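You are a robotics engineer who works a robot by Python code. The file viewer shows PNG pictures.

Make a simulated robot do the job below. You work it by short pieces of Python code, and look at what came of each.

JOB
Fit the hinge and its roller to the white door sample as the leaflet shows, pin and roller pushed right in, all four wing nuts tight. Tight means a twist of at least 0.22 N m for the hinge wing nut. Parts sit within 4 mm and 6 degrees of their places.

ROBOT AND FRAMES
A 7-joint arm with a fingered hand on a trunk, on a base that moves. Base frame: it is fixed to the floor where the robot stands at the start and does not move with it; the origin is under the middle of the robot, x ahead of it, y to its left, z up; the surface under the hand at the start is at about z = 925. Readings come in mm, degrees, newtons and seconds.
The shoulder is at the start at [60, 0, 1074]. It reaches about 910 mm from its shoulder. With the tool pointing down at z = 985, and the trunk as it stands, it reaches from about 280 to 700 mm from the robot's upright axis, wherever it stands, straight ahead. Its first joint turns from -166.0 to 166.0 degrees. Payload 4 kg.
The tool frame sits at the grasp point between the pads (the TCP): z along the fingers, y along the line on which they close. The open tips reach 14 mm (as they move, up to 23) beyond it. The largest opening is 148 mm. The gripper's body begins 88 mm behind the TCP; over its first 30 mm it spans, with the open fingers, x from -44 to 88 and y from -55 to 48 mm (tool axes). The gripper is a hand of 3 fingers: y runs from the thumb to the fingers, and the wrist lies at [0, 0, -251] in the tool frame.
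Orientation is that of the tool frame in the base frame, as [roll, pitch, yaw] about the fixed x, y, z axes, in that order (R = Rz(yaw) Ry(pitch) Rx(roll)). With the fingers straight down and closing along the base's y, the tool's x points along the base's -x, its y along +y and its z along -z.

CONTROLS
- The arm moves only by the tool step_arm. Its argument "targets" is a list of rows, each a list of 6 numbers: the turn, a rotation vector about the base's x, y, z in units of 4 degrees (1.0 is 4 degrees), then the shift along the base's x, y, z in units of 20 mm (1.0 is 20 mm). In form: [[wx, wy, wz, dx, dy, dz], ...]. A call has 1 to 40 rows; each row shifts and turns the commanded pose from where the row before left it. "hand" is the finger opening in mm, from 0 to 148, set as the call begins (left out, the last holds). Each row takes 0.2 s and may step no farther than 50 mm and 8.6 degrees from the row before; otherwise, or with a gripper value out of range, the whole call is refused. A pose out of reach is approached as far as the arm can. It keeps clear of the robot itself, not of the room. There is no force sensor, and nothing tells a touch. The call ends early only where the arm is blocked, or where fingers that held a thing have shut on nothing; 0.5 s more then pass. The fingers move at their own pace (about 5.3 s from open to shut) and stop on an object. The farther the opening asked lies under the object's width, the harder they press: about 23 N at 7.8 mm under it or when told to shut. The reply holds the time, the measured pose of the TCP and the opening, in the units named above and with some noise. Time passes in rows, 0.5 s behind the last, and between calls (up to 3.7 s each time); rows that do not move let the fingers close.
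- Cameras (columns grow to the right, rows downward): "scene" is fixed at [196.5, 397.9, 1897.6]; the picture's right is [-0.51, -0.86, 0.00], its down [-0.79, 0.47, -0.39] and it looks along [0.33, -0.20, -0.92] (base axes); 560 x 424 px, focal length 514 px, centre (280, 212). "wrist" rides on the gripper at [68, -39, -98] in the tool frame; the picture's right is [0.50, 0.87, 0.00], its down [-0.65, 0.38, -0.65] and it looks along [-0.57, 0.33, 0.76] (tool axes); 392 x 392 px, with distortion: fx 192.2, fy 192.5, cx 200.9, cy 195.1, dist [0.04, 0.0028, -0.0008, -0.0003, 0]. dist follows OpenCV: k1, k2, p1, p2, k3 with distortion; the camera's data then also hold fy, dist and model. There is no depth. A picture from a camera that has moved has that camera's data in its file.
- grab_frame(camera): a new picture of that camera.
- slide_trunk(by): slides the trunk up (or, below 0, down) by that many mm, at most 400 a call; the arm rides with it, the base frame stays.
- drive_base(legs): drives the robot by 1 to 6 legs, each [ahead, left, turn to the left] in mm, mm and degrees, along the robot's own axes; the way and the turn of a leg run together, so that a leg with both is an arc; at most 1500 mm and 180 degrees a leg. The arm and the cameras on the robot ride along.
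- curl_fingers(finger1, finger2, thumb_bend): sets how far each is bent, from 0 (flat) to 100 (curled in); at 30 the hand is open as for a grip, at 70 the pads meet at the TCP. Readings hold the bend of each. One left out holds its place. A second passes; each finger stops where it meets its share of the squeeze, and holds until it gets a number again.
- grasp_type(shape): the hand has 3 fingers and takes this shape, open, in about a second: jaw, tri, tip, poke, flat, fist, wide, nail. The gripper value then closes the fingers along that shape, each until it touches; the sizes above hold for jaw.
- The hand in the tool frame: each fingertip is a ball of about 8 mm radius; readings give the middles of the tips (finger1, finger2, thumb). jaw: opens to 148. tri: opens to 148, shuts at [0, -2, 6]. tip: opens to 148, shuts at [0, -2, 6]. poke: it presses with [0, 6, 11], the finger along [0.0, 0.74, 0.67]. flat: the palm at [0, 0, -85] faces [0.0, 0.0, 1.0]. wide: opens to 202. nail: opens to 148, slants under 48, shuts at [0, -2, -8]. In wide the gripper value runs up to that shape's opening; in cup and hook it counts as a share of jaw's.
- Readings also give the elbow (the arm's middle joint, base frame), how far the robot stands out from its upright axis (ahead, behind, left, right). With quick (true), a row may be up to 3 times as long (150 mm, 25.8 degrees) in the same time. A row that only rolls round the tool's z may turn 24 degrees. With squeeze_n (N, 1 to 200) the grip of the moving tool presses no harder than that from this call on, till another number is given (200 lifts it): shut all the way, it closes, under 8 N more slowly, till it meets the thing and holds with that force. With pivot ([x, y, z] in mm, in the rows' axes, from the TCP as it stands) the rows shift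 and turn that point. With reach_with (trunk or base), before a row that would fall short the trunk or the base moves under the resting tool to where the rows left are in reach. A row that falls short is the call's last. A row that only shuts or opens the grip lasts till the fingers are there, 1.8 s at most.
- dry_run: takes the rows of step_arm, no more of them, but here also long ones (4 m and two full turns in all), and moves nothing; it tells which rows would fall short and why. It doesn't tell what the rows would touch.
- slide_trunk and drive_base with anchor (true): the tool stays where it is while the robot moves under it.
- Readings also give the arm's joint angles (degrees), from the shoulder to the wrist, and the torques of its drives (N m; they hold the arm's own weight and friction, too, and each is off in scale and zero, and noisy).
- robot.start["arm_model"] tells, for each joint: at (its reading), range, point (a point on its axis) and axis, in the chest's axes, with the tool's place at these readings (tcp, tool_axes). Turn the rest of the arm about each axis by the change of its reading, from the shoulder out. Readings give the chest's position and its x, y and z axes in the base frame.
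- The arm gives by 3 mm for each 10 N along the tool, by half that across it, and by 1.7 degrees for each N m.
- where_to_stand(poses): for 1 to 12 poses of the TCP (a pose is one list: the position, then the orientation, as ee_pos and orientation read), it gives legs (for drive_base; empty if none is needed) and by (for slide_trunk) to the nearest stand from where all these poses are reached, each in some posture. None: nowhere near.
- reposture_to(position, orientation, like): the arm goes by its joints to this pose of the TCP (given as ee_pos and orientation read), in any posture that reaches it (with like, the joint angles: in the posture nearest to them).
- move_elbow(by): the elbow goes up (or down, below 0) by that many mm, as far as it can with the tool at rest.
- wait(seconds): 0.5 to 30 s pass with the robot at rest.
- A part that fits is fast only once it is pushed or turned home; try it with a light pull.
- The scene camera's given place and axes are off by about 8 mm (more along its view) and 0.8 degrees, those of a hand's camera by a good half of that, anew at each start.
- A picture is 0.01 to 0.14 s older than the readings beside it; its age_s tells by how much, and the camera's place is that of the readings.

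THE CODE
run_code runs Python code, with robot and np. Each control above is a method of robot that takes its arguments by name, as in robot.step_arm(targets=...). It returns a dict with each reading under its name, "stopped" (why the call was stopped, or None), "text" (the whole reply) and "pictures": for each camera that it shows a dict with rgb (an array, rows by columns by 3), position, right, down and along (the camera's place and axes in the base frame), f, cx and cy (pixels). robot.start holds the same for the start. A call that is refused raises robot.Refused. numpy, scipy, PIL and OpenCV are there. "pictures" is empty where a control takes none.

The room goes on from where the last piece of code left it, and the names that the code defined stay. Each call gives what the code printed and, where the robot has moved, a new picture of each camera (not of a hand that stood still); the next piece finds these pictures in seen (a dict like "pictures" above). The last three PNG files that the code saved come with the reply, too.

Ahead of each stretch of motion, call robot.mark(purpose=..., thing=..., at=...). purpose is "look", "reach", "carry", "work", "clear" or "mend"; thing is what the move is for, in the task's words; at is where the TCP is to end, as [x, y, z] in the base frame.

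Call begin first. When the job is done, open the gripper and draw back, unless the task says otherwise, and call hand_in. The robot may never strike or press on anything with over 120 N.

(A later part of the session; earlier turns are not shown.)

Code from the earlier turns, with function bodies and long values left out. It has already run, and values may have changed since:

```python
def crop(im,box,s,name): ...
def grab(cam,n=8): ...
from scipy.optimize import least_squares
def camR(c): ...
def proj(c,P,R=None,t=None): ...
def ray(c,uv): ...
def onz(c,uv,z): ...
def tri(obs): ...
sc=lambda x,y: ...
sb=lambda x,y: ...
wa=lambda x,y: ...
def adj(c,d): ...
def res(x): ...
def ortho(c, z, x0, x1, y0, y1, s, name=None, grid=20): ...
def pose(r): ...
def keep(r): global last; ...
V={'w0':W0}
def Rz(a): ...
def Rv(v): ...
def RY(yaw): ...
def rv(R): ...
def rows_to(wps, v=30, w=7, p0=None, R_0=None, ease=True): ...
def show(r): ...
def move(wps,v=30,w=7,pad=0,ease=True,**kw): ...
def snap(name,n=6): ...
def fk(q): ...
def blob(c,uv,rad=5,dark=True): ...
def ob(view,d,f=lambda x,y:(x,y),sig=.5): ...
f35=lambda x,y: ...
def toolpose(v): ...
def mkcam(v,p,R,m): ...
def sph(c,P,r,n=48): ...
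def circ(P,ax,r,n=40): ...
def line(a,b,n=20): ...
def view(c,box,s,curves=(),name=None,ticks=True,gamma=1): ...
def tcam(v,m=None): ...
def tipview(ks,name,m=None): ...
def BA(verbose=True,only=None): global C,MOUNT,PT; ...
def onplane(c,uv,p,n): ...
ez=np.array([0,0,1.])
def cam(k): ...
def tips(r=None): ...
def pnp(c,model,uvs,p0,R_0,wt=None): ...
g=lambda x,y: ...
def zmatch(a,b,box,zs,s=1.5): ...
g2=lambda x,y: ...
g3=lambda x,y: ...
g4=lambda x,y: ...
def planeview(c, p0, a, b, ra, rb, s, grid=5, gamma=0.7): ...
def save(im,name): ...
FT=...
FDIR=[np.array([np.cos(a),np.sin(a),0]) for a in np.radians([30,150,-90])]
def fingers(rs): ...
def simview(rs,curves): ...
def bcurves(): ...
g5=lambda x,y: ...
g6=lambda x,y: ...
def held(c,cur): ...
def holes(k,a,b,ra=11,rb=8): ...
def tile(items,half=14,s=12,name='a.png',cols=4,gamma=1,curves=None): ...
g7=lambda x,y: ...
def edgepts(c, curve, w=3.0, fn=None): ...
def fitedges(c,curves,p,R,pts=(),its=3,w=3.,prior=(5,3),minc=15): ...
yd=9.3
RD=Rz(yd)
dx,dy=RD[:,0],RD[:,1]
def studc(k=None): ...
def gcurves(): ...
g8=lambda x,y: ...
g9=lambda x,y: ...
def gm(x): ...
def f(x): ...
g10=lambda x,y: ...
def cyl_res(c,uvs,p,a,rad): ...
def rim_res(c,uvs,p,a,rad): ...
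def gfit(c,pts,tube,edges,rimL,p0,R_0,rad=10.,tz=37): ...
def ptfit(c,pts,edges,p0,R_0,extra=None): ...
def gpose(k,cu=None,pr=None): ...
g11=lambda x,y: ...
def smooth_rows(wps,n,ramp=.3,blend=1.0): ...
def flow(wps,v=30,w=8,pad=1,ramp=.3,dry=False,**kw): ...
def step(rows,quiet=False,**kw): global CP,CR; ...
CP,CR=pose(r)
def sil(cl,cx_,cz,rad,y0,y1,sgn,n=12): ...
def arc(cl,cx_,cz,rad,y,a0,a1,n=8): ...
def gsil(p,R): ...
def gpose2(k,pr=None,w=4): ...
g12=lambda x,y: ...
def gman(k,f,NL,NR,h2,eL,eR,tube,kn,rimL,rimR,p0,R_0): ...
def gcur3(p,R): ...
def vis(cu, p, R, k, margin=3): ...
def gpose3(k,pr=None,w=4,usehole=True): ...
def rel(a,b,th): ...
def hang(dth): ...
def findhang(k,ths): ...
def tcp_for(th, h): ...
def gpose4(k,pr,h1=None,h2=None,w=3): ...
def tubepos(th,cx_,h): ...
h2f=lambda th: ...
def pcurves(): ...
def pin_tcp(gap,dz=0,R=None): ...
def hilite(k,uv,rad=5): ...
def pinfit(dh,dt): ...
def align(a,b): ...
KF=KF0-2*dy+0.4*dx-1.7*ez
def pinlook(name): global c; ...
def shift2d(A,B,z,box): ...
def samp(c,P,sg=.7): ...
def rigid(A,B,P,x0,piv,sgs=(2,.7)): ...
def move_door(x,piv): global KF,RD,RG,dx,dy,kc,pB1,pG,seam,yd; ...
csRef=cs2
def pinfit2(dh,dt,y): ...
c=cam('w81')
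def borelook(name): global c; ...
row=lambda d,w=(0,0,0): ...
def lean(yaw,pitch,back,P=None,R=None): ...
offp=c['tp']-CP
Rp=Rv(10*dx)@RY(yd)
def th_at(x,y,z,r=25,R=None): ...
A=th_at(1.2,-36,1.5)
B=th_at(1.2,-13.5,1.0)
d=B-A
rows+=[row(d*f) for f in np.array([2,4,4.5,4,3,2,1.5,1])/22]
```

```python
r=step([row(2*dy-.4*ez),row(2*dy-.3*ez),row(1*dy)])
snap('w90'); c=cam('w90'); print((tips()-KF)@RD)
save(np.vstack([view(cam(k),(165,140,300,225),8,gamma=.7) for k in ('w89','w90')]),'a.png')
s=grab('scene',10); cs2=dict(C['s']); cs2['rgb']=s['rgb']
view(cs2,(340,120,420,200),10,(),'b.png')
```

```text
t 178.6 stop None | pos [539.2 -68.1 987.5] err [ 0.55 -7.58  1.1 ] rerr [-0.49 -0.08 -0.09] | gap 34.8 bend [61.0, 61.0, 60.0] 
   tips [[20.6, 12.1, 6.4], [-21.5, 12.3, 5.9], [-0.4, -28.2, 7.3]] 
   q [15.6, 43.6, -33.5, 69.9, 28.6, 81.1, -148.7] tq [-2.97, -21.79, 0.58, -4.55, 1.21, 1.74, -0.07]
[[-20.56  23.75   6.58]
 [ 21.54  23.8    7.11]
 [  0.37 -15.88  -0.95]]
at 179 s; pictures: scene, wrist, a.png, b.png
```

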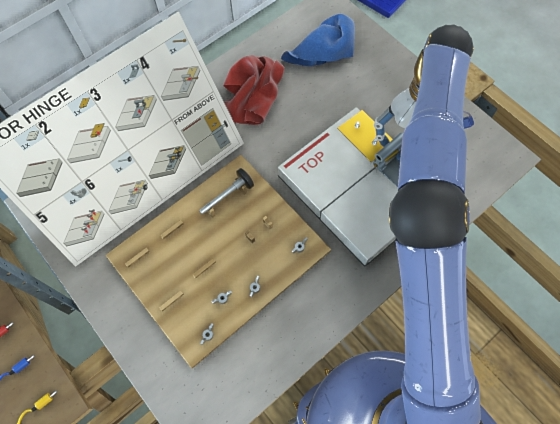

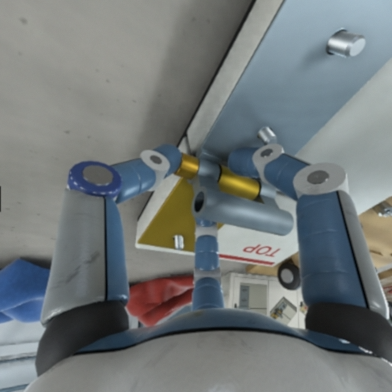

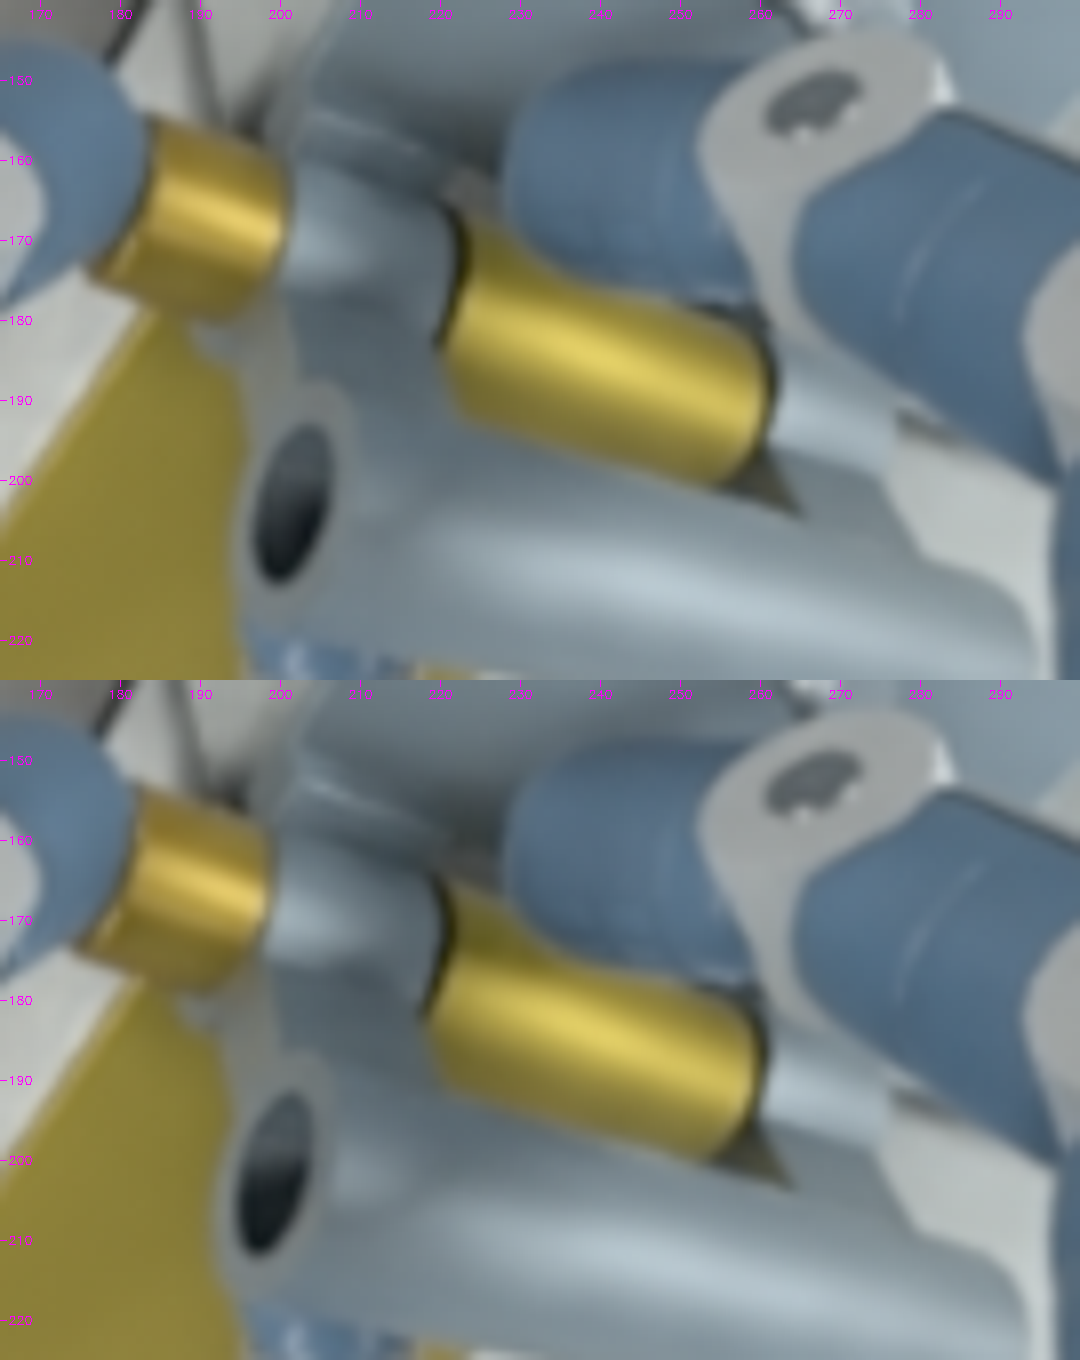

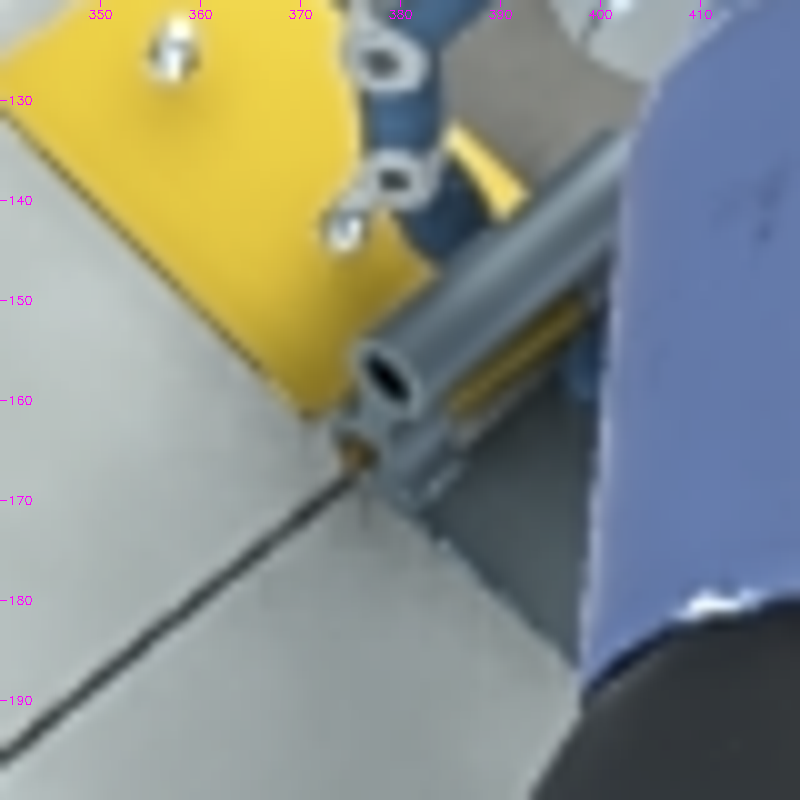

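```python
print(FT,FDIR)
print([k for k in V][-25:])
cand=[]
for k in V:
    try: cc=cam(k)
    except Exception as e: continue
    for n in ('n1','n3','n4'):
        d=PT[n]-cc['position']; 
        if d@cc['along']<30: continue
        uv=proj(cc,PT[n])[0]
        if 20<uv[0]<372 and 20<uv[1]<300 and np.linalg.norm(d)<200: cand.append((k,n,uv.round(),round(np.linalg.norm(d)),round(np.degrees(np.arctan2(-d[1],-d[0]))),round(np.degrees(np.arcsin(-d[2]/np.linalg.norm(d))))))
for x in cand: print(x)
```

```text
[[  8.   26.   -9.   43.  -38. ]
 [ 22.   38.5 -10.5  51.  -41. ]
 [ 39.5  52.6 -12.6  60.  -44.8]
 [ 55.6  64.  -15.   65.5 -48. ]
 [ 75.6  75.  -17.   66.7 -49. ]
 [ 82.   77.  -16.5  67.  -49. ]] [array([0.87, 0.5 , 0.  ]), array([-0.87,  0.5 ,  0.  ]), array([ 0., -1.,  0.])]
['w66', 'w67', 'w68', 'w69', 'w70', 'w71', 'w72', 'w73', 'w74', 'w75', 'w76', 'w77', 'w78', 'w79', 'w80', 'w81', 'w82', 'w83', 'w84', 'w85', 'w86', 'w87', 'w88', 'w89', 'w90']
('w12', 'n3', array([313., 209.]), 179, -6, 55)
('w13', 'n3', array([333., 235.]), 165, -3, 48)
('w14', 'n3', array([341., 258.]), 151, -9, 51)
('w15', 'n3', array([341., 259.]), 150, -9, 51)
('w16', 'n3', array([336., 245.]), 161, -9, 54)
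('w17', 'n3', array([334., 234.]), 174, -9, 57)
('w74', 'n1', array([289.,  61.]), 156, -62, 68)
('w75', 'n1', array([306.,  72.]), 132, -64, 63)
('w76', 'n1', array([306.,  73.]), 131, -64, 63)
('w77', 'n1', array([296.,  70.]), 143, -64, 66)
at 179 s; pictures: none, as the robot has not moved
```

```python
tile([('w74',PT['n1']+3*ez),('w75',PT['n1']+3*ez),('w77',PT['n1']+3*ez),('w12',PT['n3']+3*ez),('w13',PT['n3']+3*ez),('w14',PT['n3']+3*ez)],half=40,s=7,cols=3,name='a.png')
tile([('w74',PT['n2b']+3*ez-[0,0,0]),('w74',PT['n3']+3*ez)],half=36,s=8,cols=2,name='b.png')
```

```text
0 w74 origin (np.int64(250), np.int64(21))
1 w75 origin (np.int64(268), np.int64(33))
2 w77 origin (np.int64(258), np.int64(30))
3 w12 origin (np.int64(274), np.int64(171))
4 w13 origin (np.int64(293), np.int64(198))
5 w14 origin (np.int64(301), np.int64(219))
0 w74 origin (np.int64(347), np.int64(168))
1 w74 origin (np.int64(349), np.int64(120))
at 179 s; pictures: a.png, b.png
```

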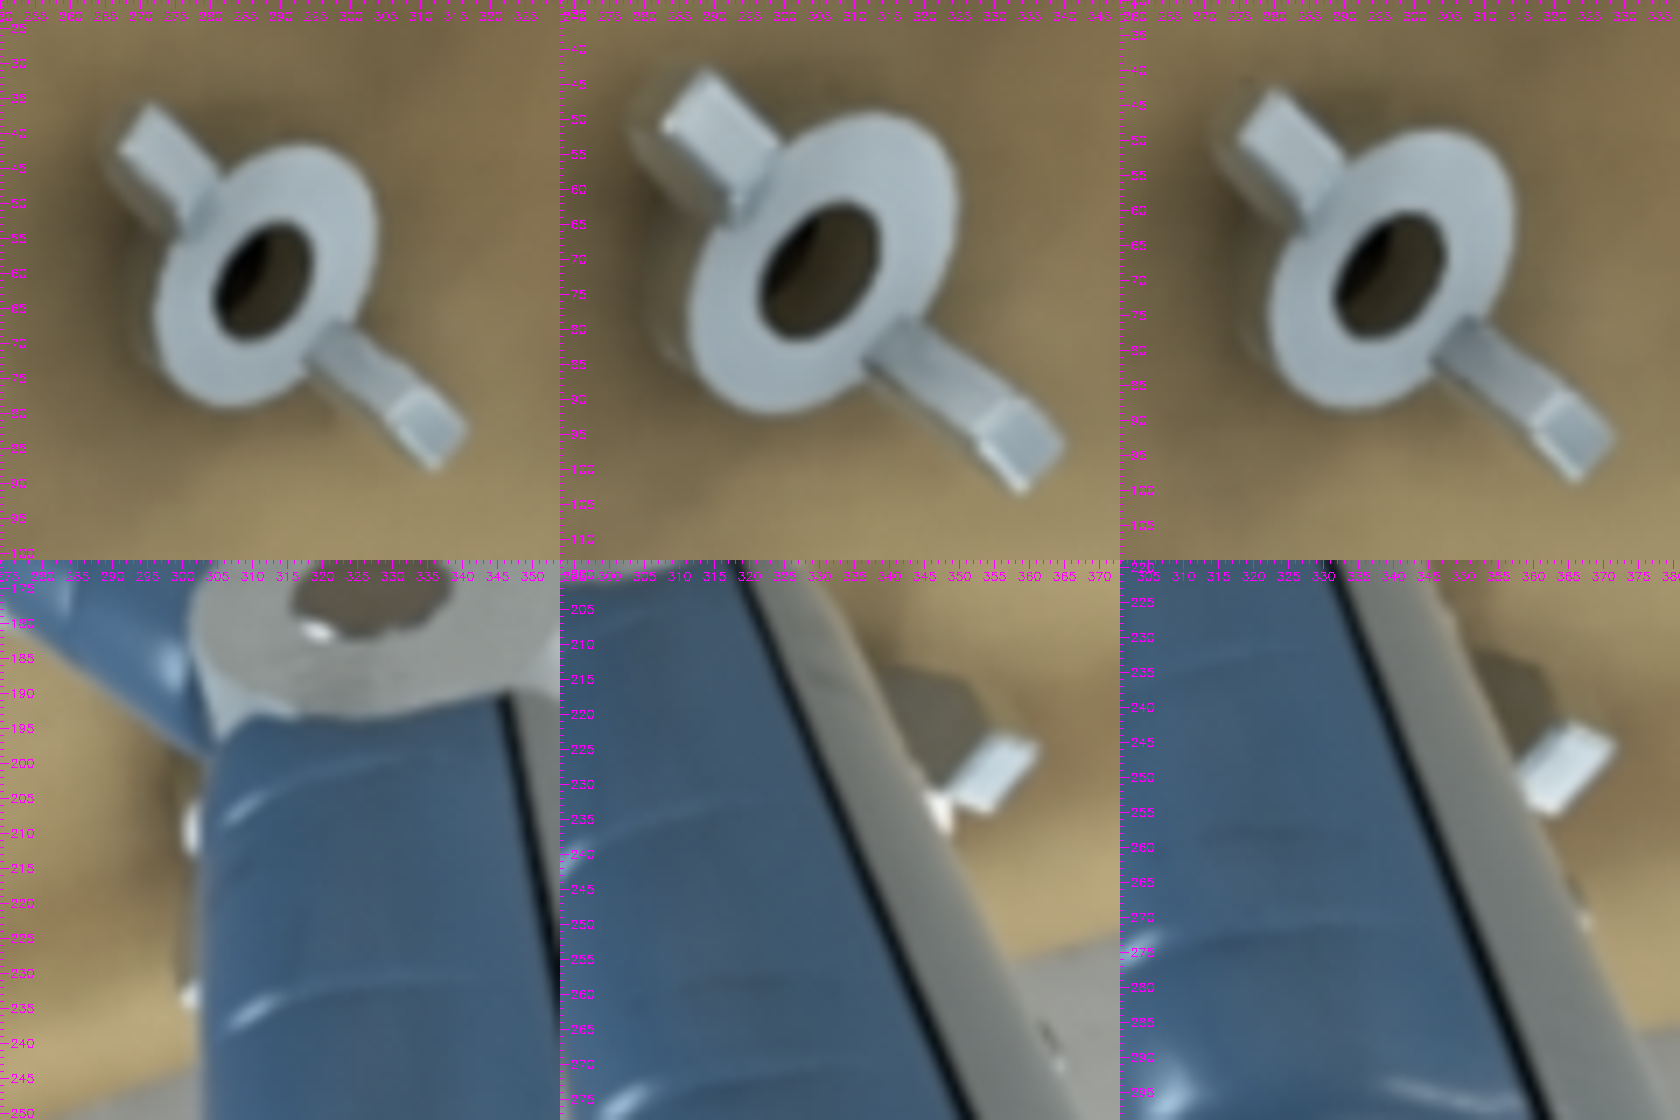

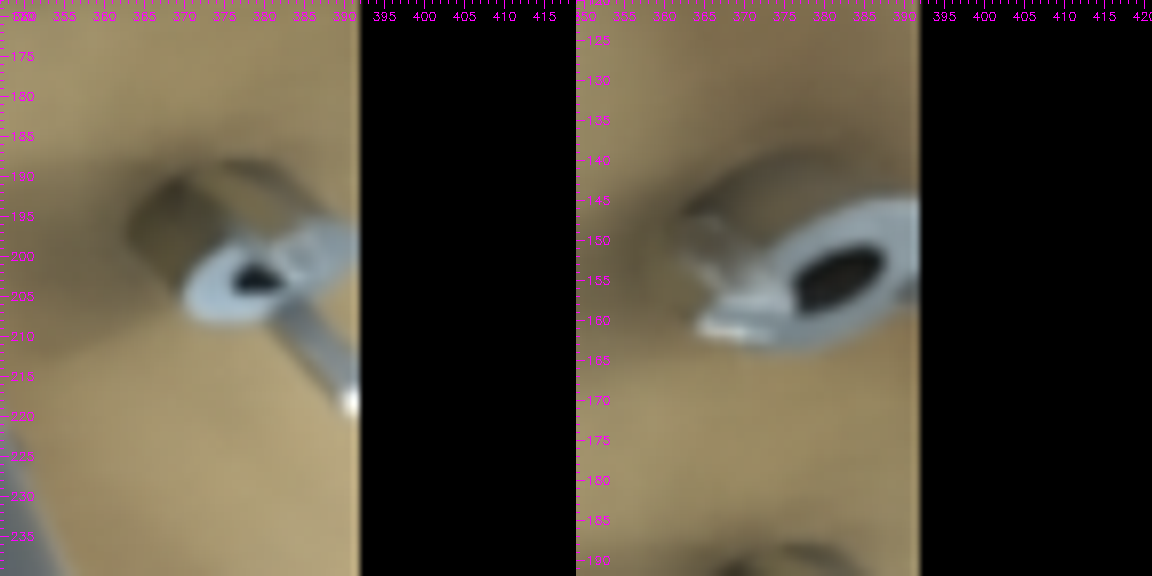

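```python
def px(k,x,y):
    o={'w74':(250,21,0),'w75':(268,33,560),'w77':(258,30,1120)}[k]; return np.array([o[0]+(x-o[2])/7,o[1]+y/7])
# (view, wing sign, point, side sign, x,y)
O=[('w75',-1,2,1,707,68),('w75',-1,2,-1,662,124),('w75',-1,1,1,780,145),('w75',-1,1,-1,733,200),
   ('w75',1,0,1,905,316),('w75',1,0,-1,863,358),('w75',1,1,1,1020,397),('w75',1,1,-1,975,440),('w75',1,2,1,1066,445),('w75',1,2,-1,1021,492),
   ('w74',-1,2,1,150,104),('w74',-1,2,-1,118,150),('w74',-1,1,1,217,165),('w74',-1,1,-1,181,210),
   ('w74',1,0,1,338,321),('w74',1,0,-1,303,358),('w74',1,1,1,421,387),('w74',1,1,-1,387,424),('w74',1,2,1,469,429),('w74',1,2,-1,433,469)]
rims={'w75':([(957,200),(880,113),(820,127),(690,330),(715,390),(775,413),(830,393),(935,280),(705,265)],[(838,203),(880,240),(862,300),(800,340),(759,295),(780,235)]),
      'w74':([(377,225),(305,143),(250,158),(156,320),(175,385),(230,407),(280,390),(362,290)],[(280,220),(314,260),(295,315),(247,341),(215,300),(235,245)])}
def f(x):
    p=x[:3];R=Rz(x[3]);pr=x[4:10].reshape(3,2);t=x[10]
    r=[(proj(cam_[k],p+R@[w*pr[i,0],s_*t/2,pr[i,1]])[0]-px(k,a,b))/.4 for k,w,i,s_,a,b in O]
    for k,(o_,i_) in rims.items():
        for uvs,rad in((o_,x[11]),(i_,x[12])): r.append([(np.linalg.norm((onz(cam_[k],px(k,*u),p[2])-p)[:2])-rad)/.2 for u in uvs])
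    r.append([pr[0,1]/.1,(p[2]-947.7)/.7]); return np.concatenate(r)
cam_={k:cam(k) for k in('w74','w75')}
o=least_squares(f,np.r_[PT['n1'],100,9,0,14,10,22,8,5,10,4.5]); print(o.cost,o.x,np.sqrt(np.diag(np.linalg.inv(o.jac.T@o.jac))))
N1=o.x[:3];yN1=o.x[3];WP=o.x[4:10].reshape(3,2)
```

```text
41.34665994053679 [472.49 207.92 946.61 102.51   7.73   0.01  13.23  10.58  19.96   9.63   3.35   9.06   4.22] [0.11 0.21 0.51 0.13 0.15 0.1  0.1  0.2  0.11 0.2  0.07 0.06 0.06]
at 179 s; pictures: none, as the robot has not moved
```

```python
def ncurves(h=9):
    cu=[circ([0,0,0],ez,9.1,36),circ([0,0,0],ez,4.2,20),circ([0,0,-h],ez,9.1,24)]
    for w in(-1,1):
        for s_ in(-1.7,1.7):
            cu+= [line([w*7.7,s_,0],[w*13.2,s_,10.5],6),line([w*13.2,s_,10.5],[w*20,s_,9.7],6)]
    return cu
a=view(cam('w75'),(268,33,348,113),9,[N1+cu@Rz(yN1).T for cu in ncurves()],gamma=.7)
b=ortho(cam('w75'),N1[2],N1[0]-30,N1[0]+30,N1[1]-30,N1[1]+30,12,grid=10)
save(np.hstack([a[:719],b[:719]]),'a.png')
u=Rz(yN1)[:,0];v=Rz(yN1)[:,1]
save(np.vstack([planeview(cam('w75'),N1-1.7*v,u,ez,(-28,28),(-12,14),16,gamma=.6)]),'b.png')
print(PT['n3'])
s0=csRef
save(np.hstack([ortho(s0,952,P[0]-30,P[0]+30.01,P[1]-30,P[1]+30.01,7,grid=10) for P in [PT[n] for n in('n1','n3','n2b','n4')]]),'c.png')
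```

```text
[447.84 321.97 947.75]
at 179 s; pictures: a.png, b.png, c.png
```

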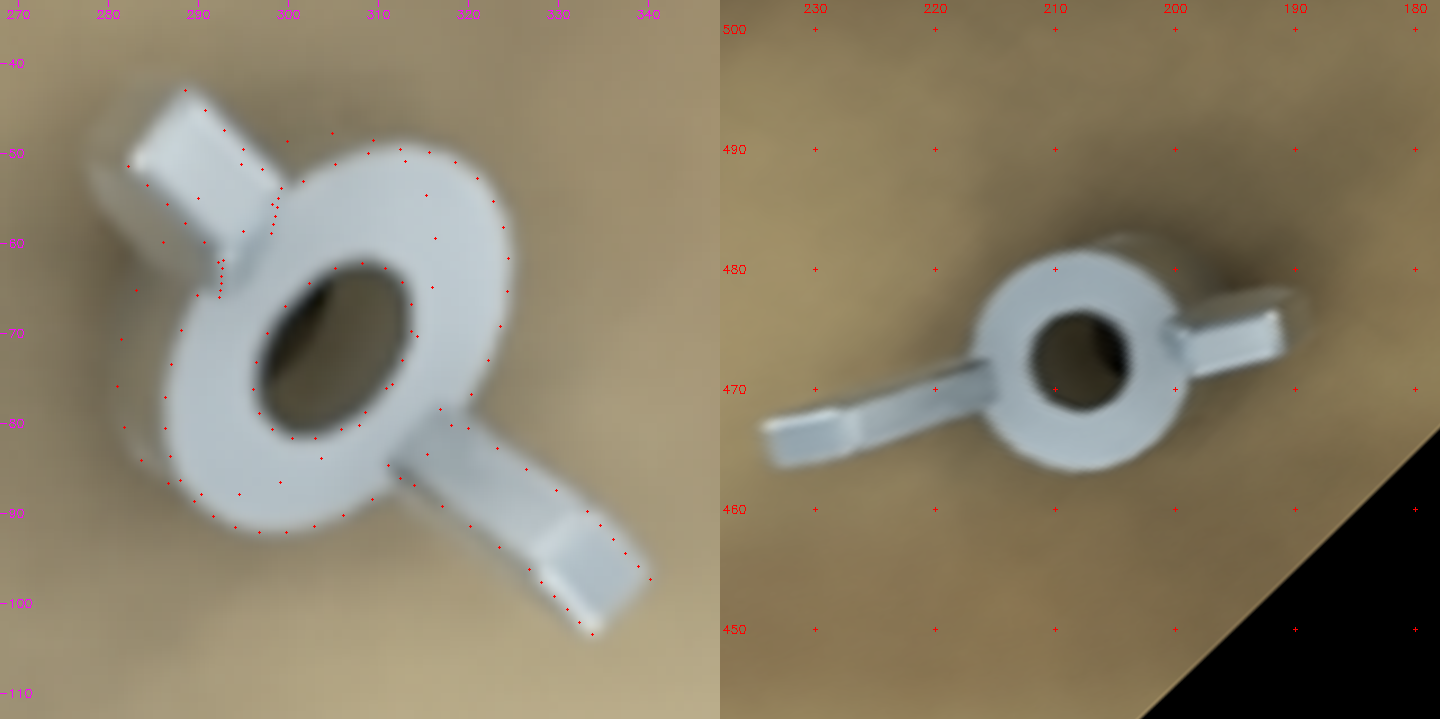

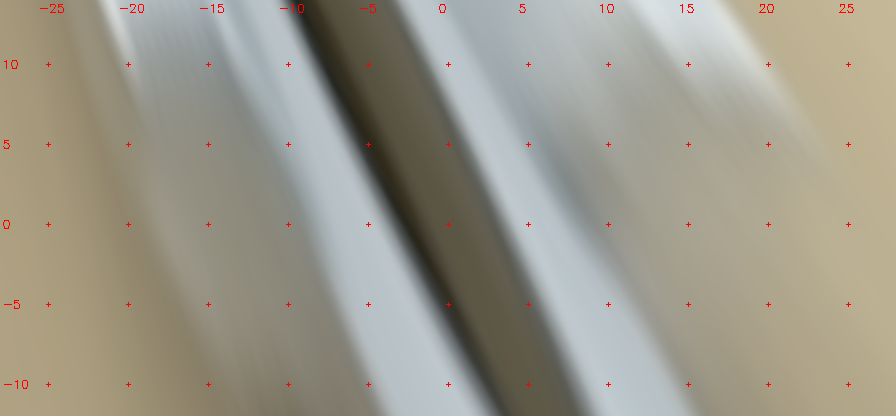

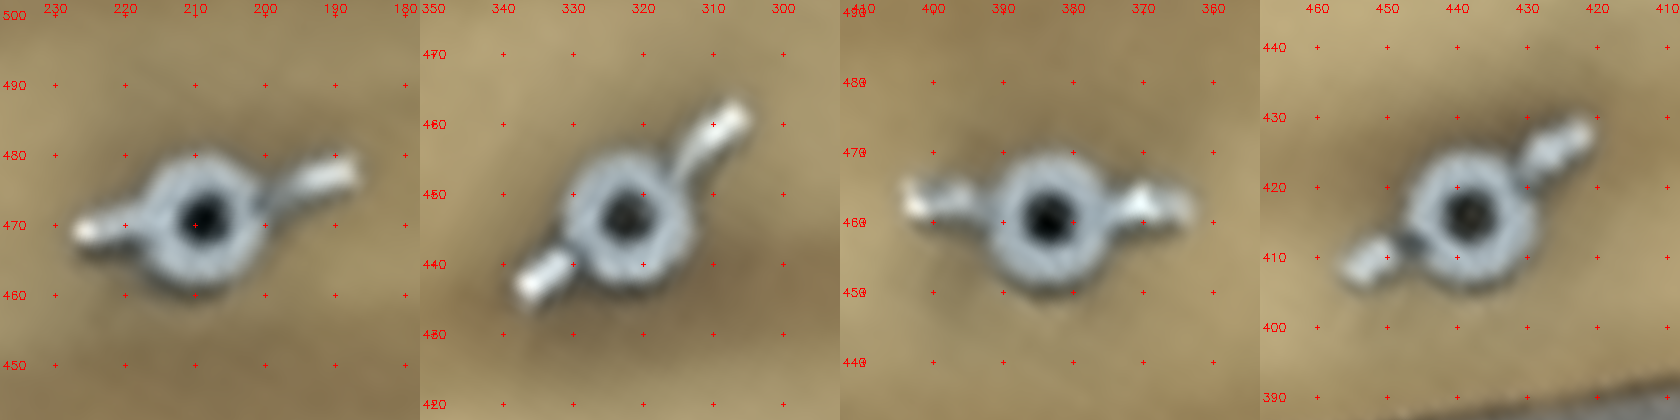

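```python
N3=np.r_[PT['n3'][:2],947.3];u=Rz(130)[:,0];v=Rz(130)[:,1]
save(np.vstack([planeview(cam(k),N3-1.7*v,u,ez,(-8,30),(-12,14),16,gamma=.7) for k in('w13','w14','w16')]),'b.png')
st=robot.start['pictures']['scene']
save(view(csRef,(20,130,260,280),6),'a.png')
```

```text
at 179 s; pictures: b.png, a.png
```

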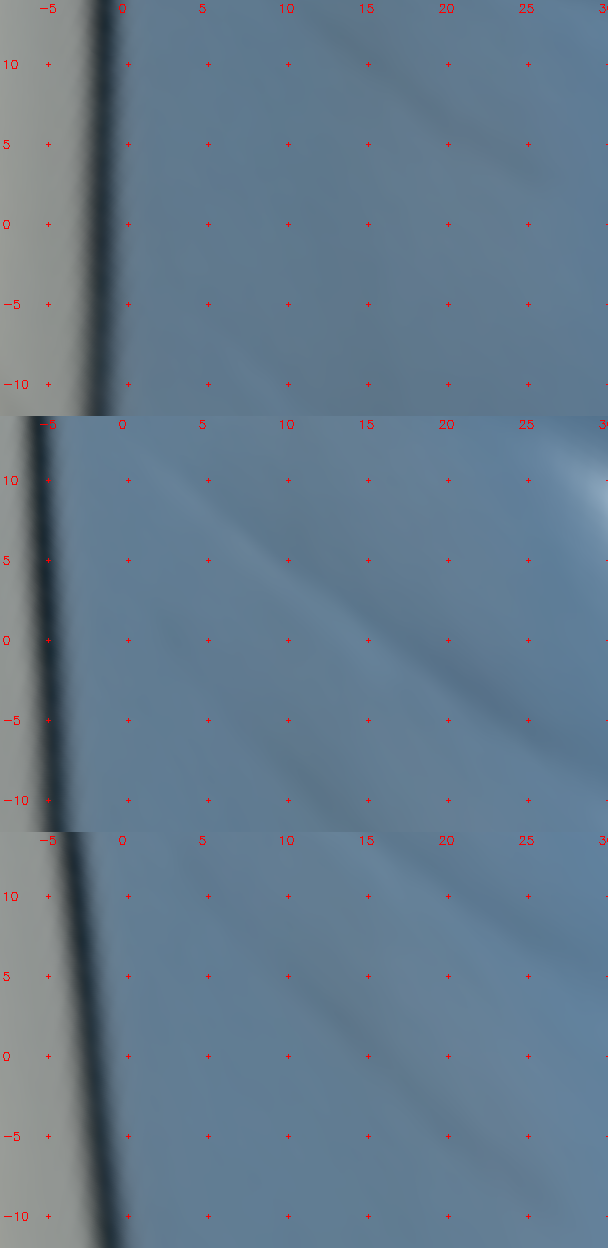

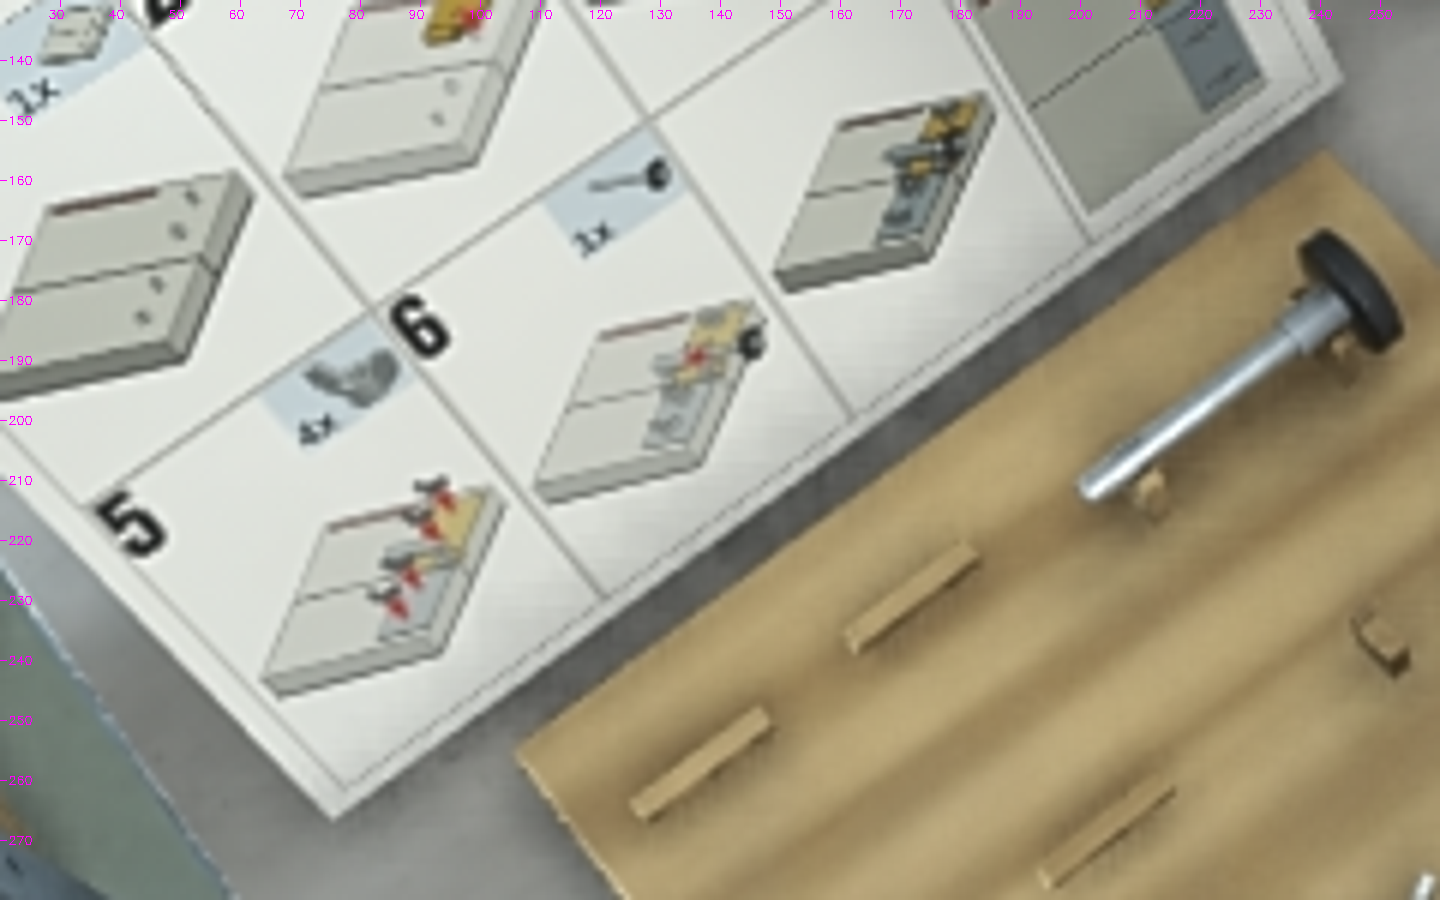

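```python
save(np.hstack([planeview(cam(k),N3-1.7*v,-u,ez,(0,30),(-12,16),16,gamma=.7) for k in('w13','w14','w16')]),'b.png')
```

```text
at 179 s; pictures: b.png
```

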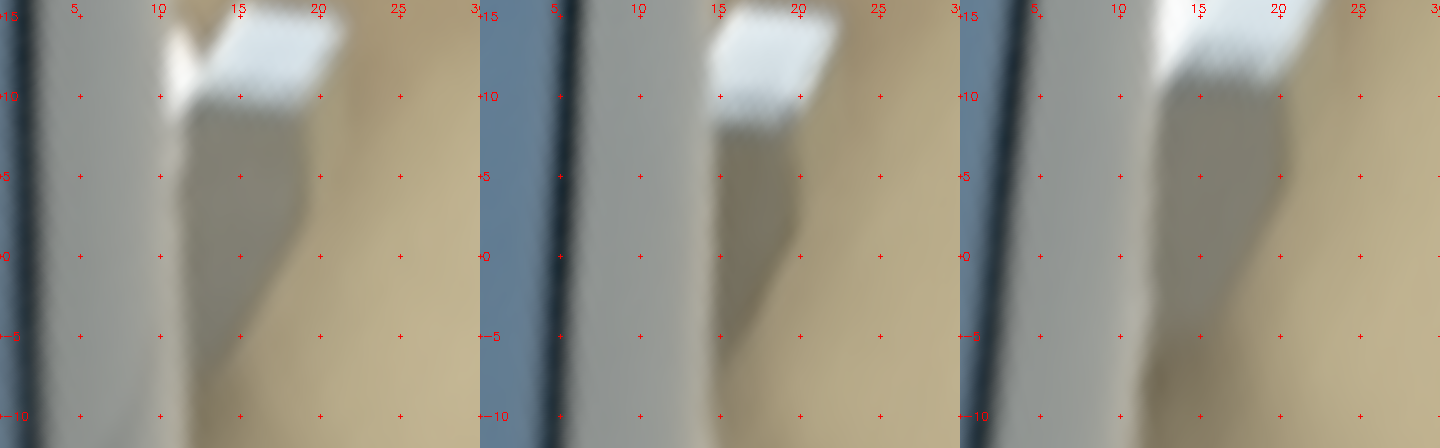

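```python
Rg=RY(yN1-120); Gn=np.r_[N1[:2],951.5]
P1=CP-9*dy
robot.mark(purpose='clear',thing='hinge pin',at=[float(x) for x in P1+55*ez])
wps=[(P1+2*ez,None),(P1+25*ez-3*dy,None),(P1+58*ez,None),(np.r_[P1[:2]*.8+Gn[:2]*.2,1055],Rv(7*dx)@RY(4)),(np.r_[P1[:2]*.15+Gn[:2]*.85,1025],RY(-14)),(Gn+[-1,1.2,50],Rg),(Gn+[-1,1.2,24],Rg)]
rows=flow(wps,v=36,dry=True,pad=0)
robot.mark(purpose='reach',thing='wing nut',at=[float(x) for x in Gn])
r=step(rows)
snap('w91'); c=cam('w91'); print((tips()-N1)@Rz(yN1))
view(c,(130,90,290,240),7,[N1+cu@Rz(yN1).T for cu in ncurves()],'a.png',gamma=.8)
s=grab('scene',10); cs2=dict(C['s']); cs2['rgb']=s['rgb']
view(cs2,(330,100,460,210),8,studc(),'b.png')
```

```text
16 every row is in reach
fingertips at the last pose, as now bent (base frame): [[456.0, 225.0, 970.0], [496.0, 212.0, 970.0], [464.0, 181.0, 969.0]]
t 182.3 stop None | pos [472.7 206.6 975.7] err [ 1.21 -2.52  0.2 ] rerr [0.19 0.26 0.09] | gap 33.9 bend [61.0, 61.0, 61.0] 
   tips [[20.6, 12.1, 6.4], [-21.5, 12.3, 5.9], [0.4, -25.1, 5.9]] 
   q [-34.9, 16.3, -40.6, 114.5, 13.1, 53.9, -85.0] tq [-0.46, -13.86, -1.11, -5.91, -0.06, -0.03, -0.04]
[[ 19.45  11.92  22.82]
 [ -1.37 -24.67  23.1 ]
 [-22.87  12.96  23.15]]
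at 182 s; pictures: scene, wrist, a.png, b.png
```

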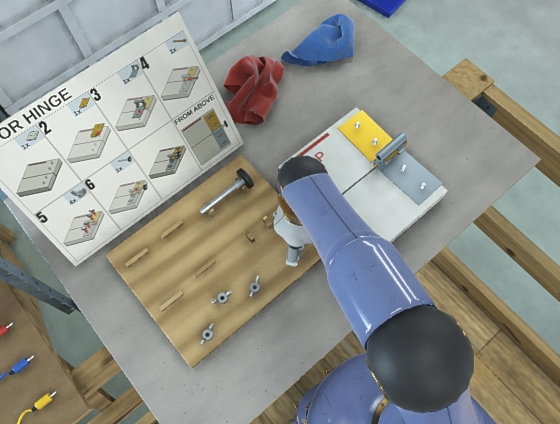

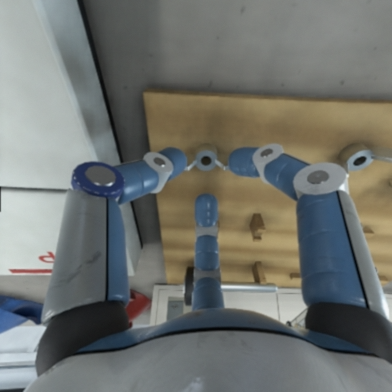

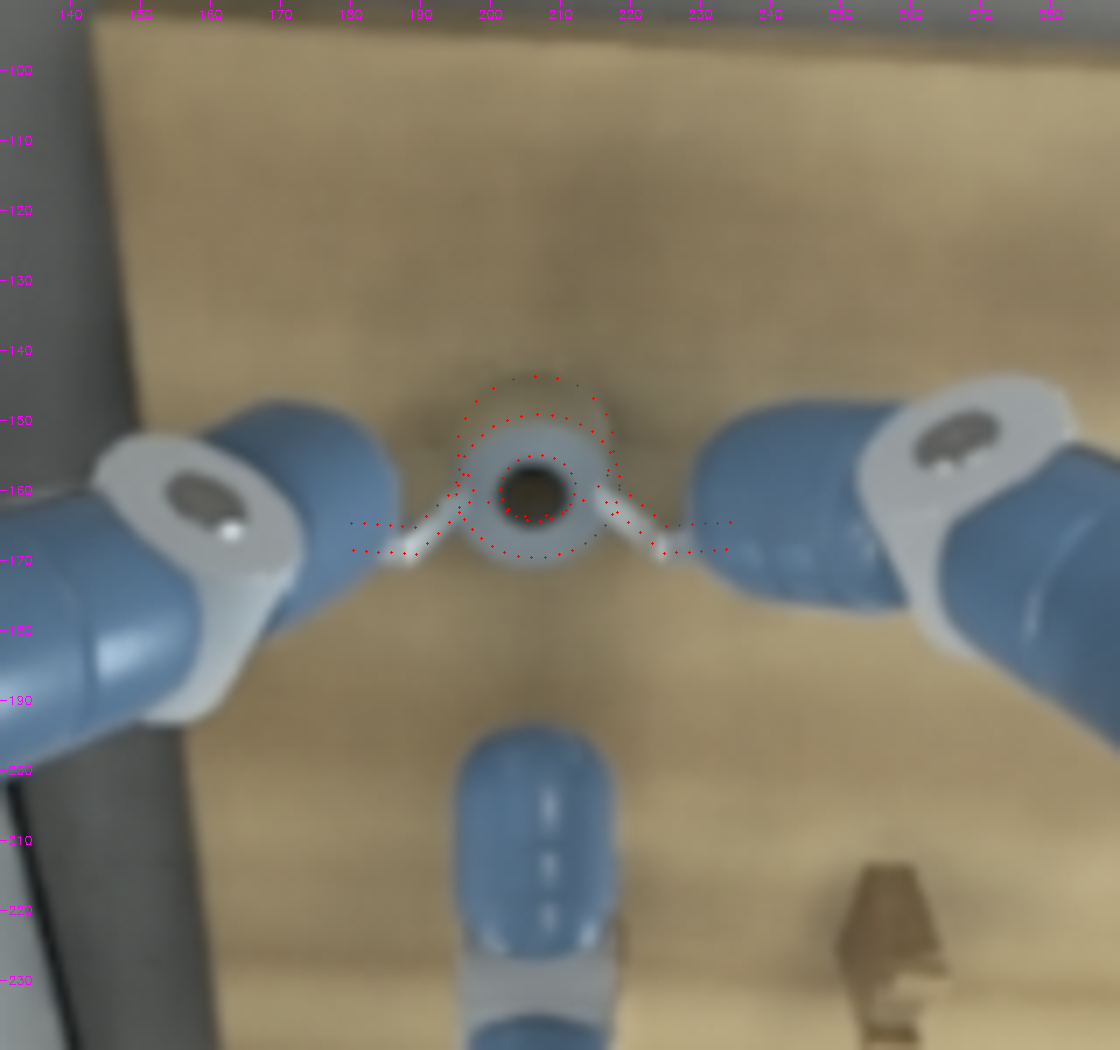

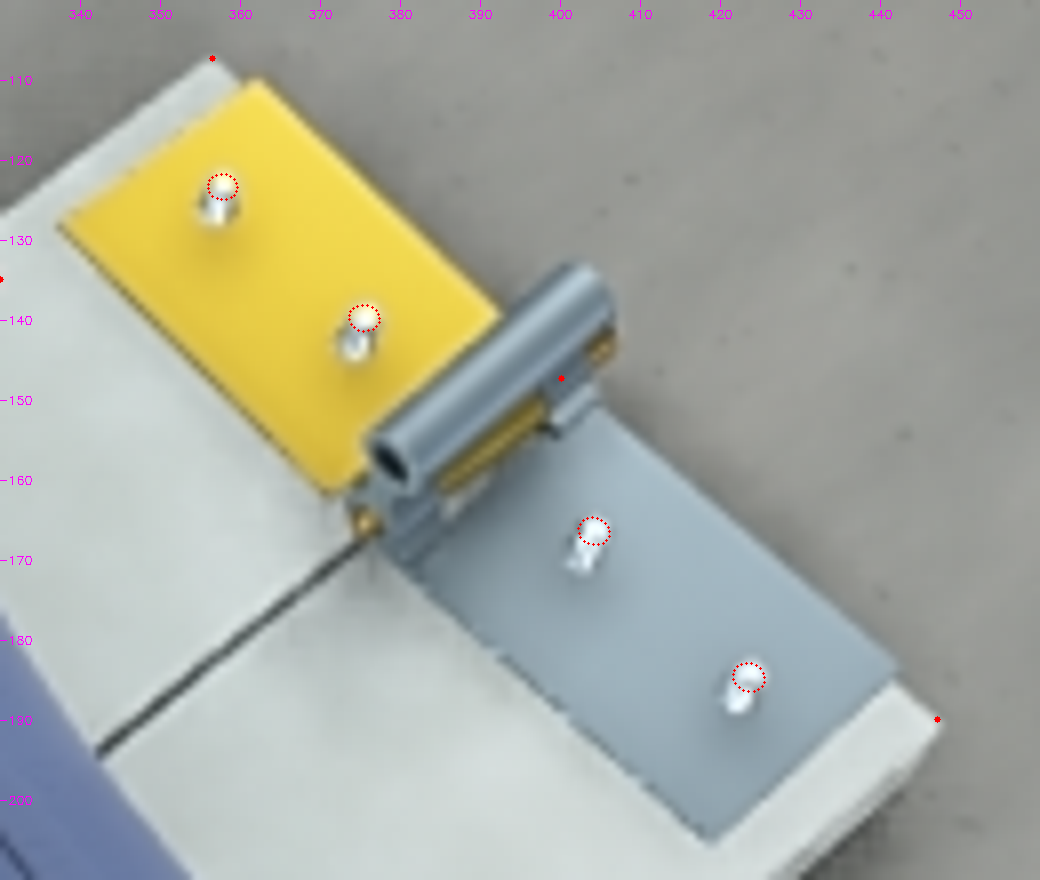

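```python
csRef=cs2
hu=blob(c,(206,160.6),8); print(hu)
print(tri([(c,hu),(cam('w75'),proj(cam('w75'),N1)[0]),(cam('w74'),proj(cam('w74'),N1)[0])]))
N1=onz(c,hu,947.3); offp=c['tp']-CP; print(N1,offp)
r=flow([(np.r_[N1[:2]-offp[:2],951.3],None)],v=10,pad=0)
r=step([[0]*6],hand=4,squeeze_n=7.8)
snap('w92'); c=cam('w92'); print((tips()-N1)@Rz(yN1))
view(c,(160,135,255,220),11,[N1+cu@Rz(yN1).T for cu in ncurves()],'a.png',gamma=.7)
```

```text
(np.float64(206.14372949690303), np.float64(160.71453914697972))
(array([472.71, 207.43, 947.74]), [np.float64(0.1), np.float64(0.0), np.float64(0.1)])
[472.94 207.43 947.3 ] [ 1.31 -1.64  0.66]
t 183.3 stop None | pos [473.1 206.4 952. ] err [ 1.47 -2.68  0.7 ] rerr [0.16 0.16 0.09] | gap 34.3 bend [61.0, 61.0, 61.0] 
   tips [[20.6, 12.1, 6.4], [-21.5, 12.3, 5.9], [0.4, -25.1, 5.9]] 
   q [-33.3, 18.7, -39.2, 116.3, 15.4, 50.1, -87.1] tq [-0.21, -13.08, -1.0, -4.53, -0.05, 0.01, -0.05]
t 184.6 stop None | pos [473.2 206.3 951.7] err [ 1.57 -2.78  0.4 ] rerr [ 0.07 -0.13  0.19] | gap 15.9 bend [67.0, 66.0, 66.0] 
   tips [[12.5, 6.2, 4.2], [-13.3, 8.2, 6.8], [0.9, -13.7, 4.7]] 
   q [-33.2, 18.6, -39.2, 116.5, 15.4, 49.8, -87.1] tq [-0.19, -13.6, -1.21, -5.68, 0.04, -0.06, -0.08]
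[[ 10.43   7.74   0.19]
 [ -0.66 -15.64  -2.36]
 [-12.6    7.57  -0.33]]
at 185 s; pictures: scene, wrist, a.png
```

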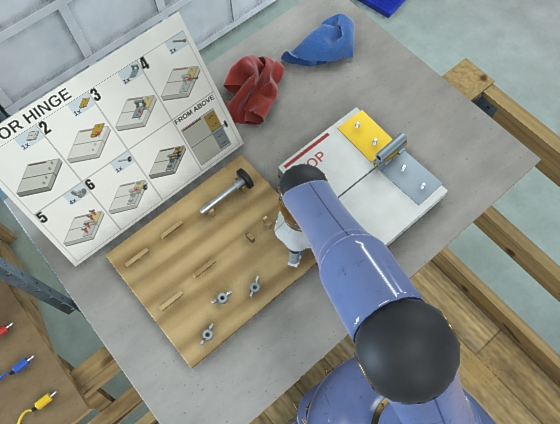

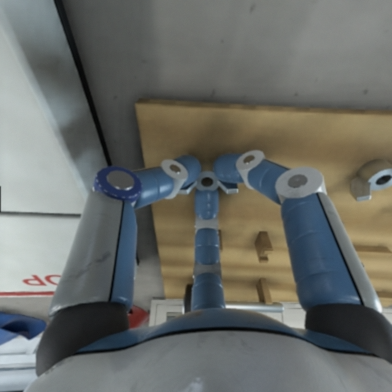

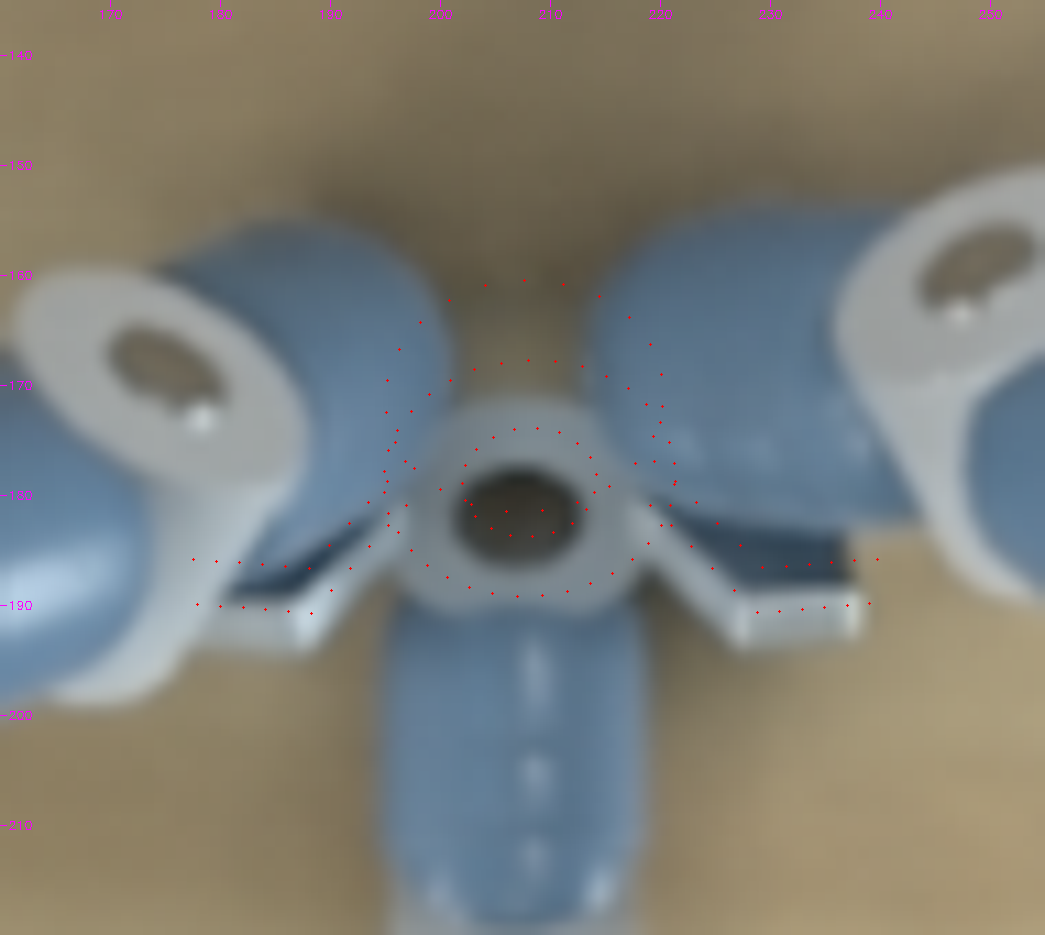

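```python
hu=blob(c,(207,182),9); Nn=onz(c,hu,947.6); print(hu,Nn)
Hp=(Nn-c['tp'])@c['tR']; HR=c['tR'].T@Rz(yN1); print(Hp); Hn0=Hp.copy(); HRn0=HR.copy()
S=PT['t4'].copy(); S[2]=982
Rs=RY(15); Ts=S+(9.7+9)*ez-Rs@Hp
robot.mark(purpose='carry',thing='wing nut',at=[float(x) for x in Ts-9*ez])
off=np.array([1.0,-2,.5])
r=flow([(CP+16*ez,None),(CP+[0,-8,52],None),(np.r_[CP[:2]*.75+Ts[:2]*.25,1022],RY(-10)),(Ts+[0,14,18],RY(14)),(Ts-off,Rs)],v=30,pad=0,ramp=.4)
snap('w93'); c=cam('w93')
def nutrel(): 
    b=c['tp']+c['tR']@(Hp-9.7*HR[:,2]); print('nut bottom rel stud top',(b-S)@RD,'axis',RD.T@c['tR']@HR[:,2])
nutrel()
view(c,(160,115,255,210),10,held(c,ncurves())+studc(),'a.png',gamma=.7)
```

```text
(np.float64(207.06720968874725), np.float64(181.88199547767098)) [475.31 207.27 947.6 ]
[-2.04  1.1   4.43]
t 188.5 stop None | pos [ 441.1  -58.3 1004.8] err [ 0.17 -1.34  0.17] rerr [ 0.17 -0.26  0.1 ] | gap 15.8 bend [67.0, 66.0, 66.0] 
   tips [[12.2, 6.9, 4.9], [-13.5, 7.9, 6.5], [0.9, -13.7, 4.7]] 
   q [3.7, 24.5, -43.0, 99.4, 18.7, 63.4, -157.6] tq [-0.55, -17.03, -2.25, -6.2, -0.07, -0.14, -0.02]
nut bottom rel stud top [0.11 0.49 8.3 ] axis [-0.  0.  1.]
at 188 s; pictures: scene, wrist, a.png
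```

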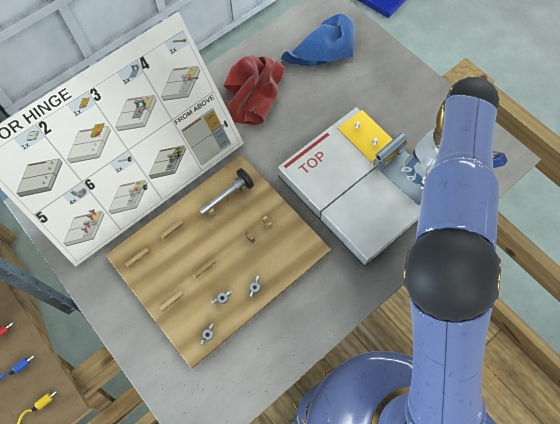

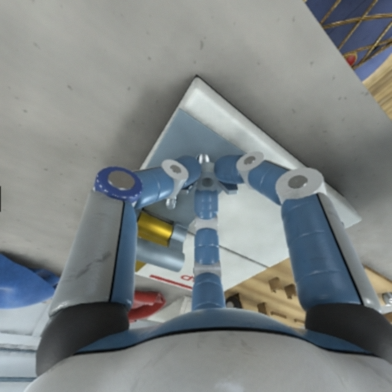

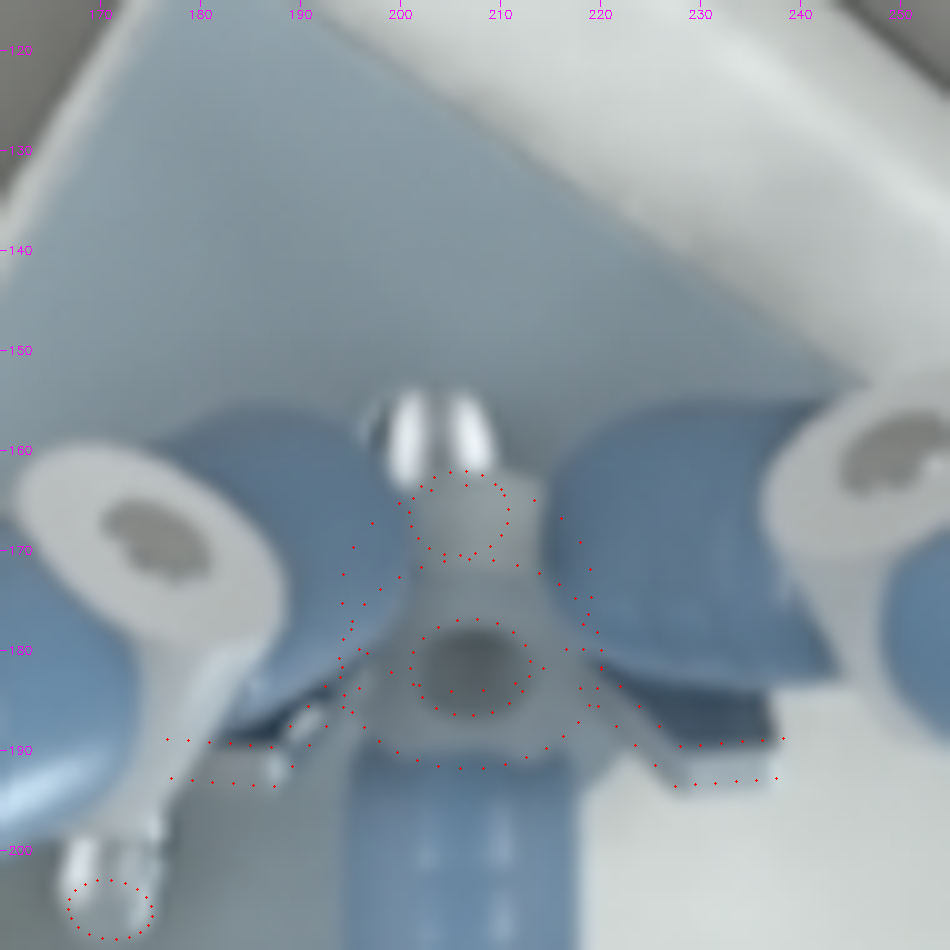

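```python
def stc(k=None): return [circ(np.r_[PT[t][:2],z],ez,3.9,20) for t in('t1','t2','t3','t4') for z in (982,969.5)]
tile([('w89',PT['t4']-6*ez),('w90',PT['t4']-6*ez),('w88',PT['t4']-6*ez),('w93',PT['t4']-6*ez),('w88',PT['t3']-6*ez),('w93',PT['t3']-6*ez)],half=24,s=11,cols=3,curves=stc,name='a.png')
```

```text
0 w89 origin (np.int64(325), np.int64(23))
1 w90 origin (np.int64(325), np.int64(20))
2 w88 origin (np.int64(355), np.int64(75))
3 w93 origin (np.int64(181), np.int64(138))
4 w88 origin (np.int64(270), np.int64(141))
5 w93 origin (np.int64(147), np.int64(177))
at 188 s; pictures: a.png
```

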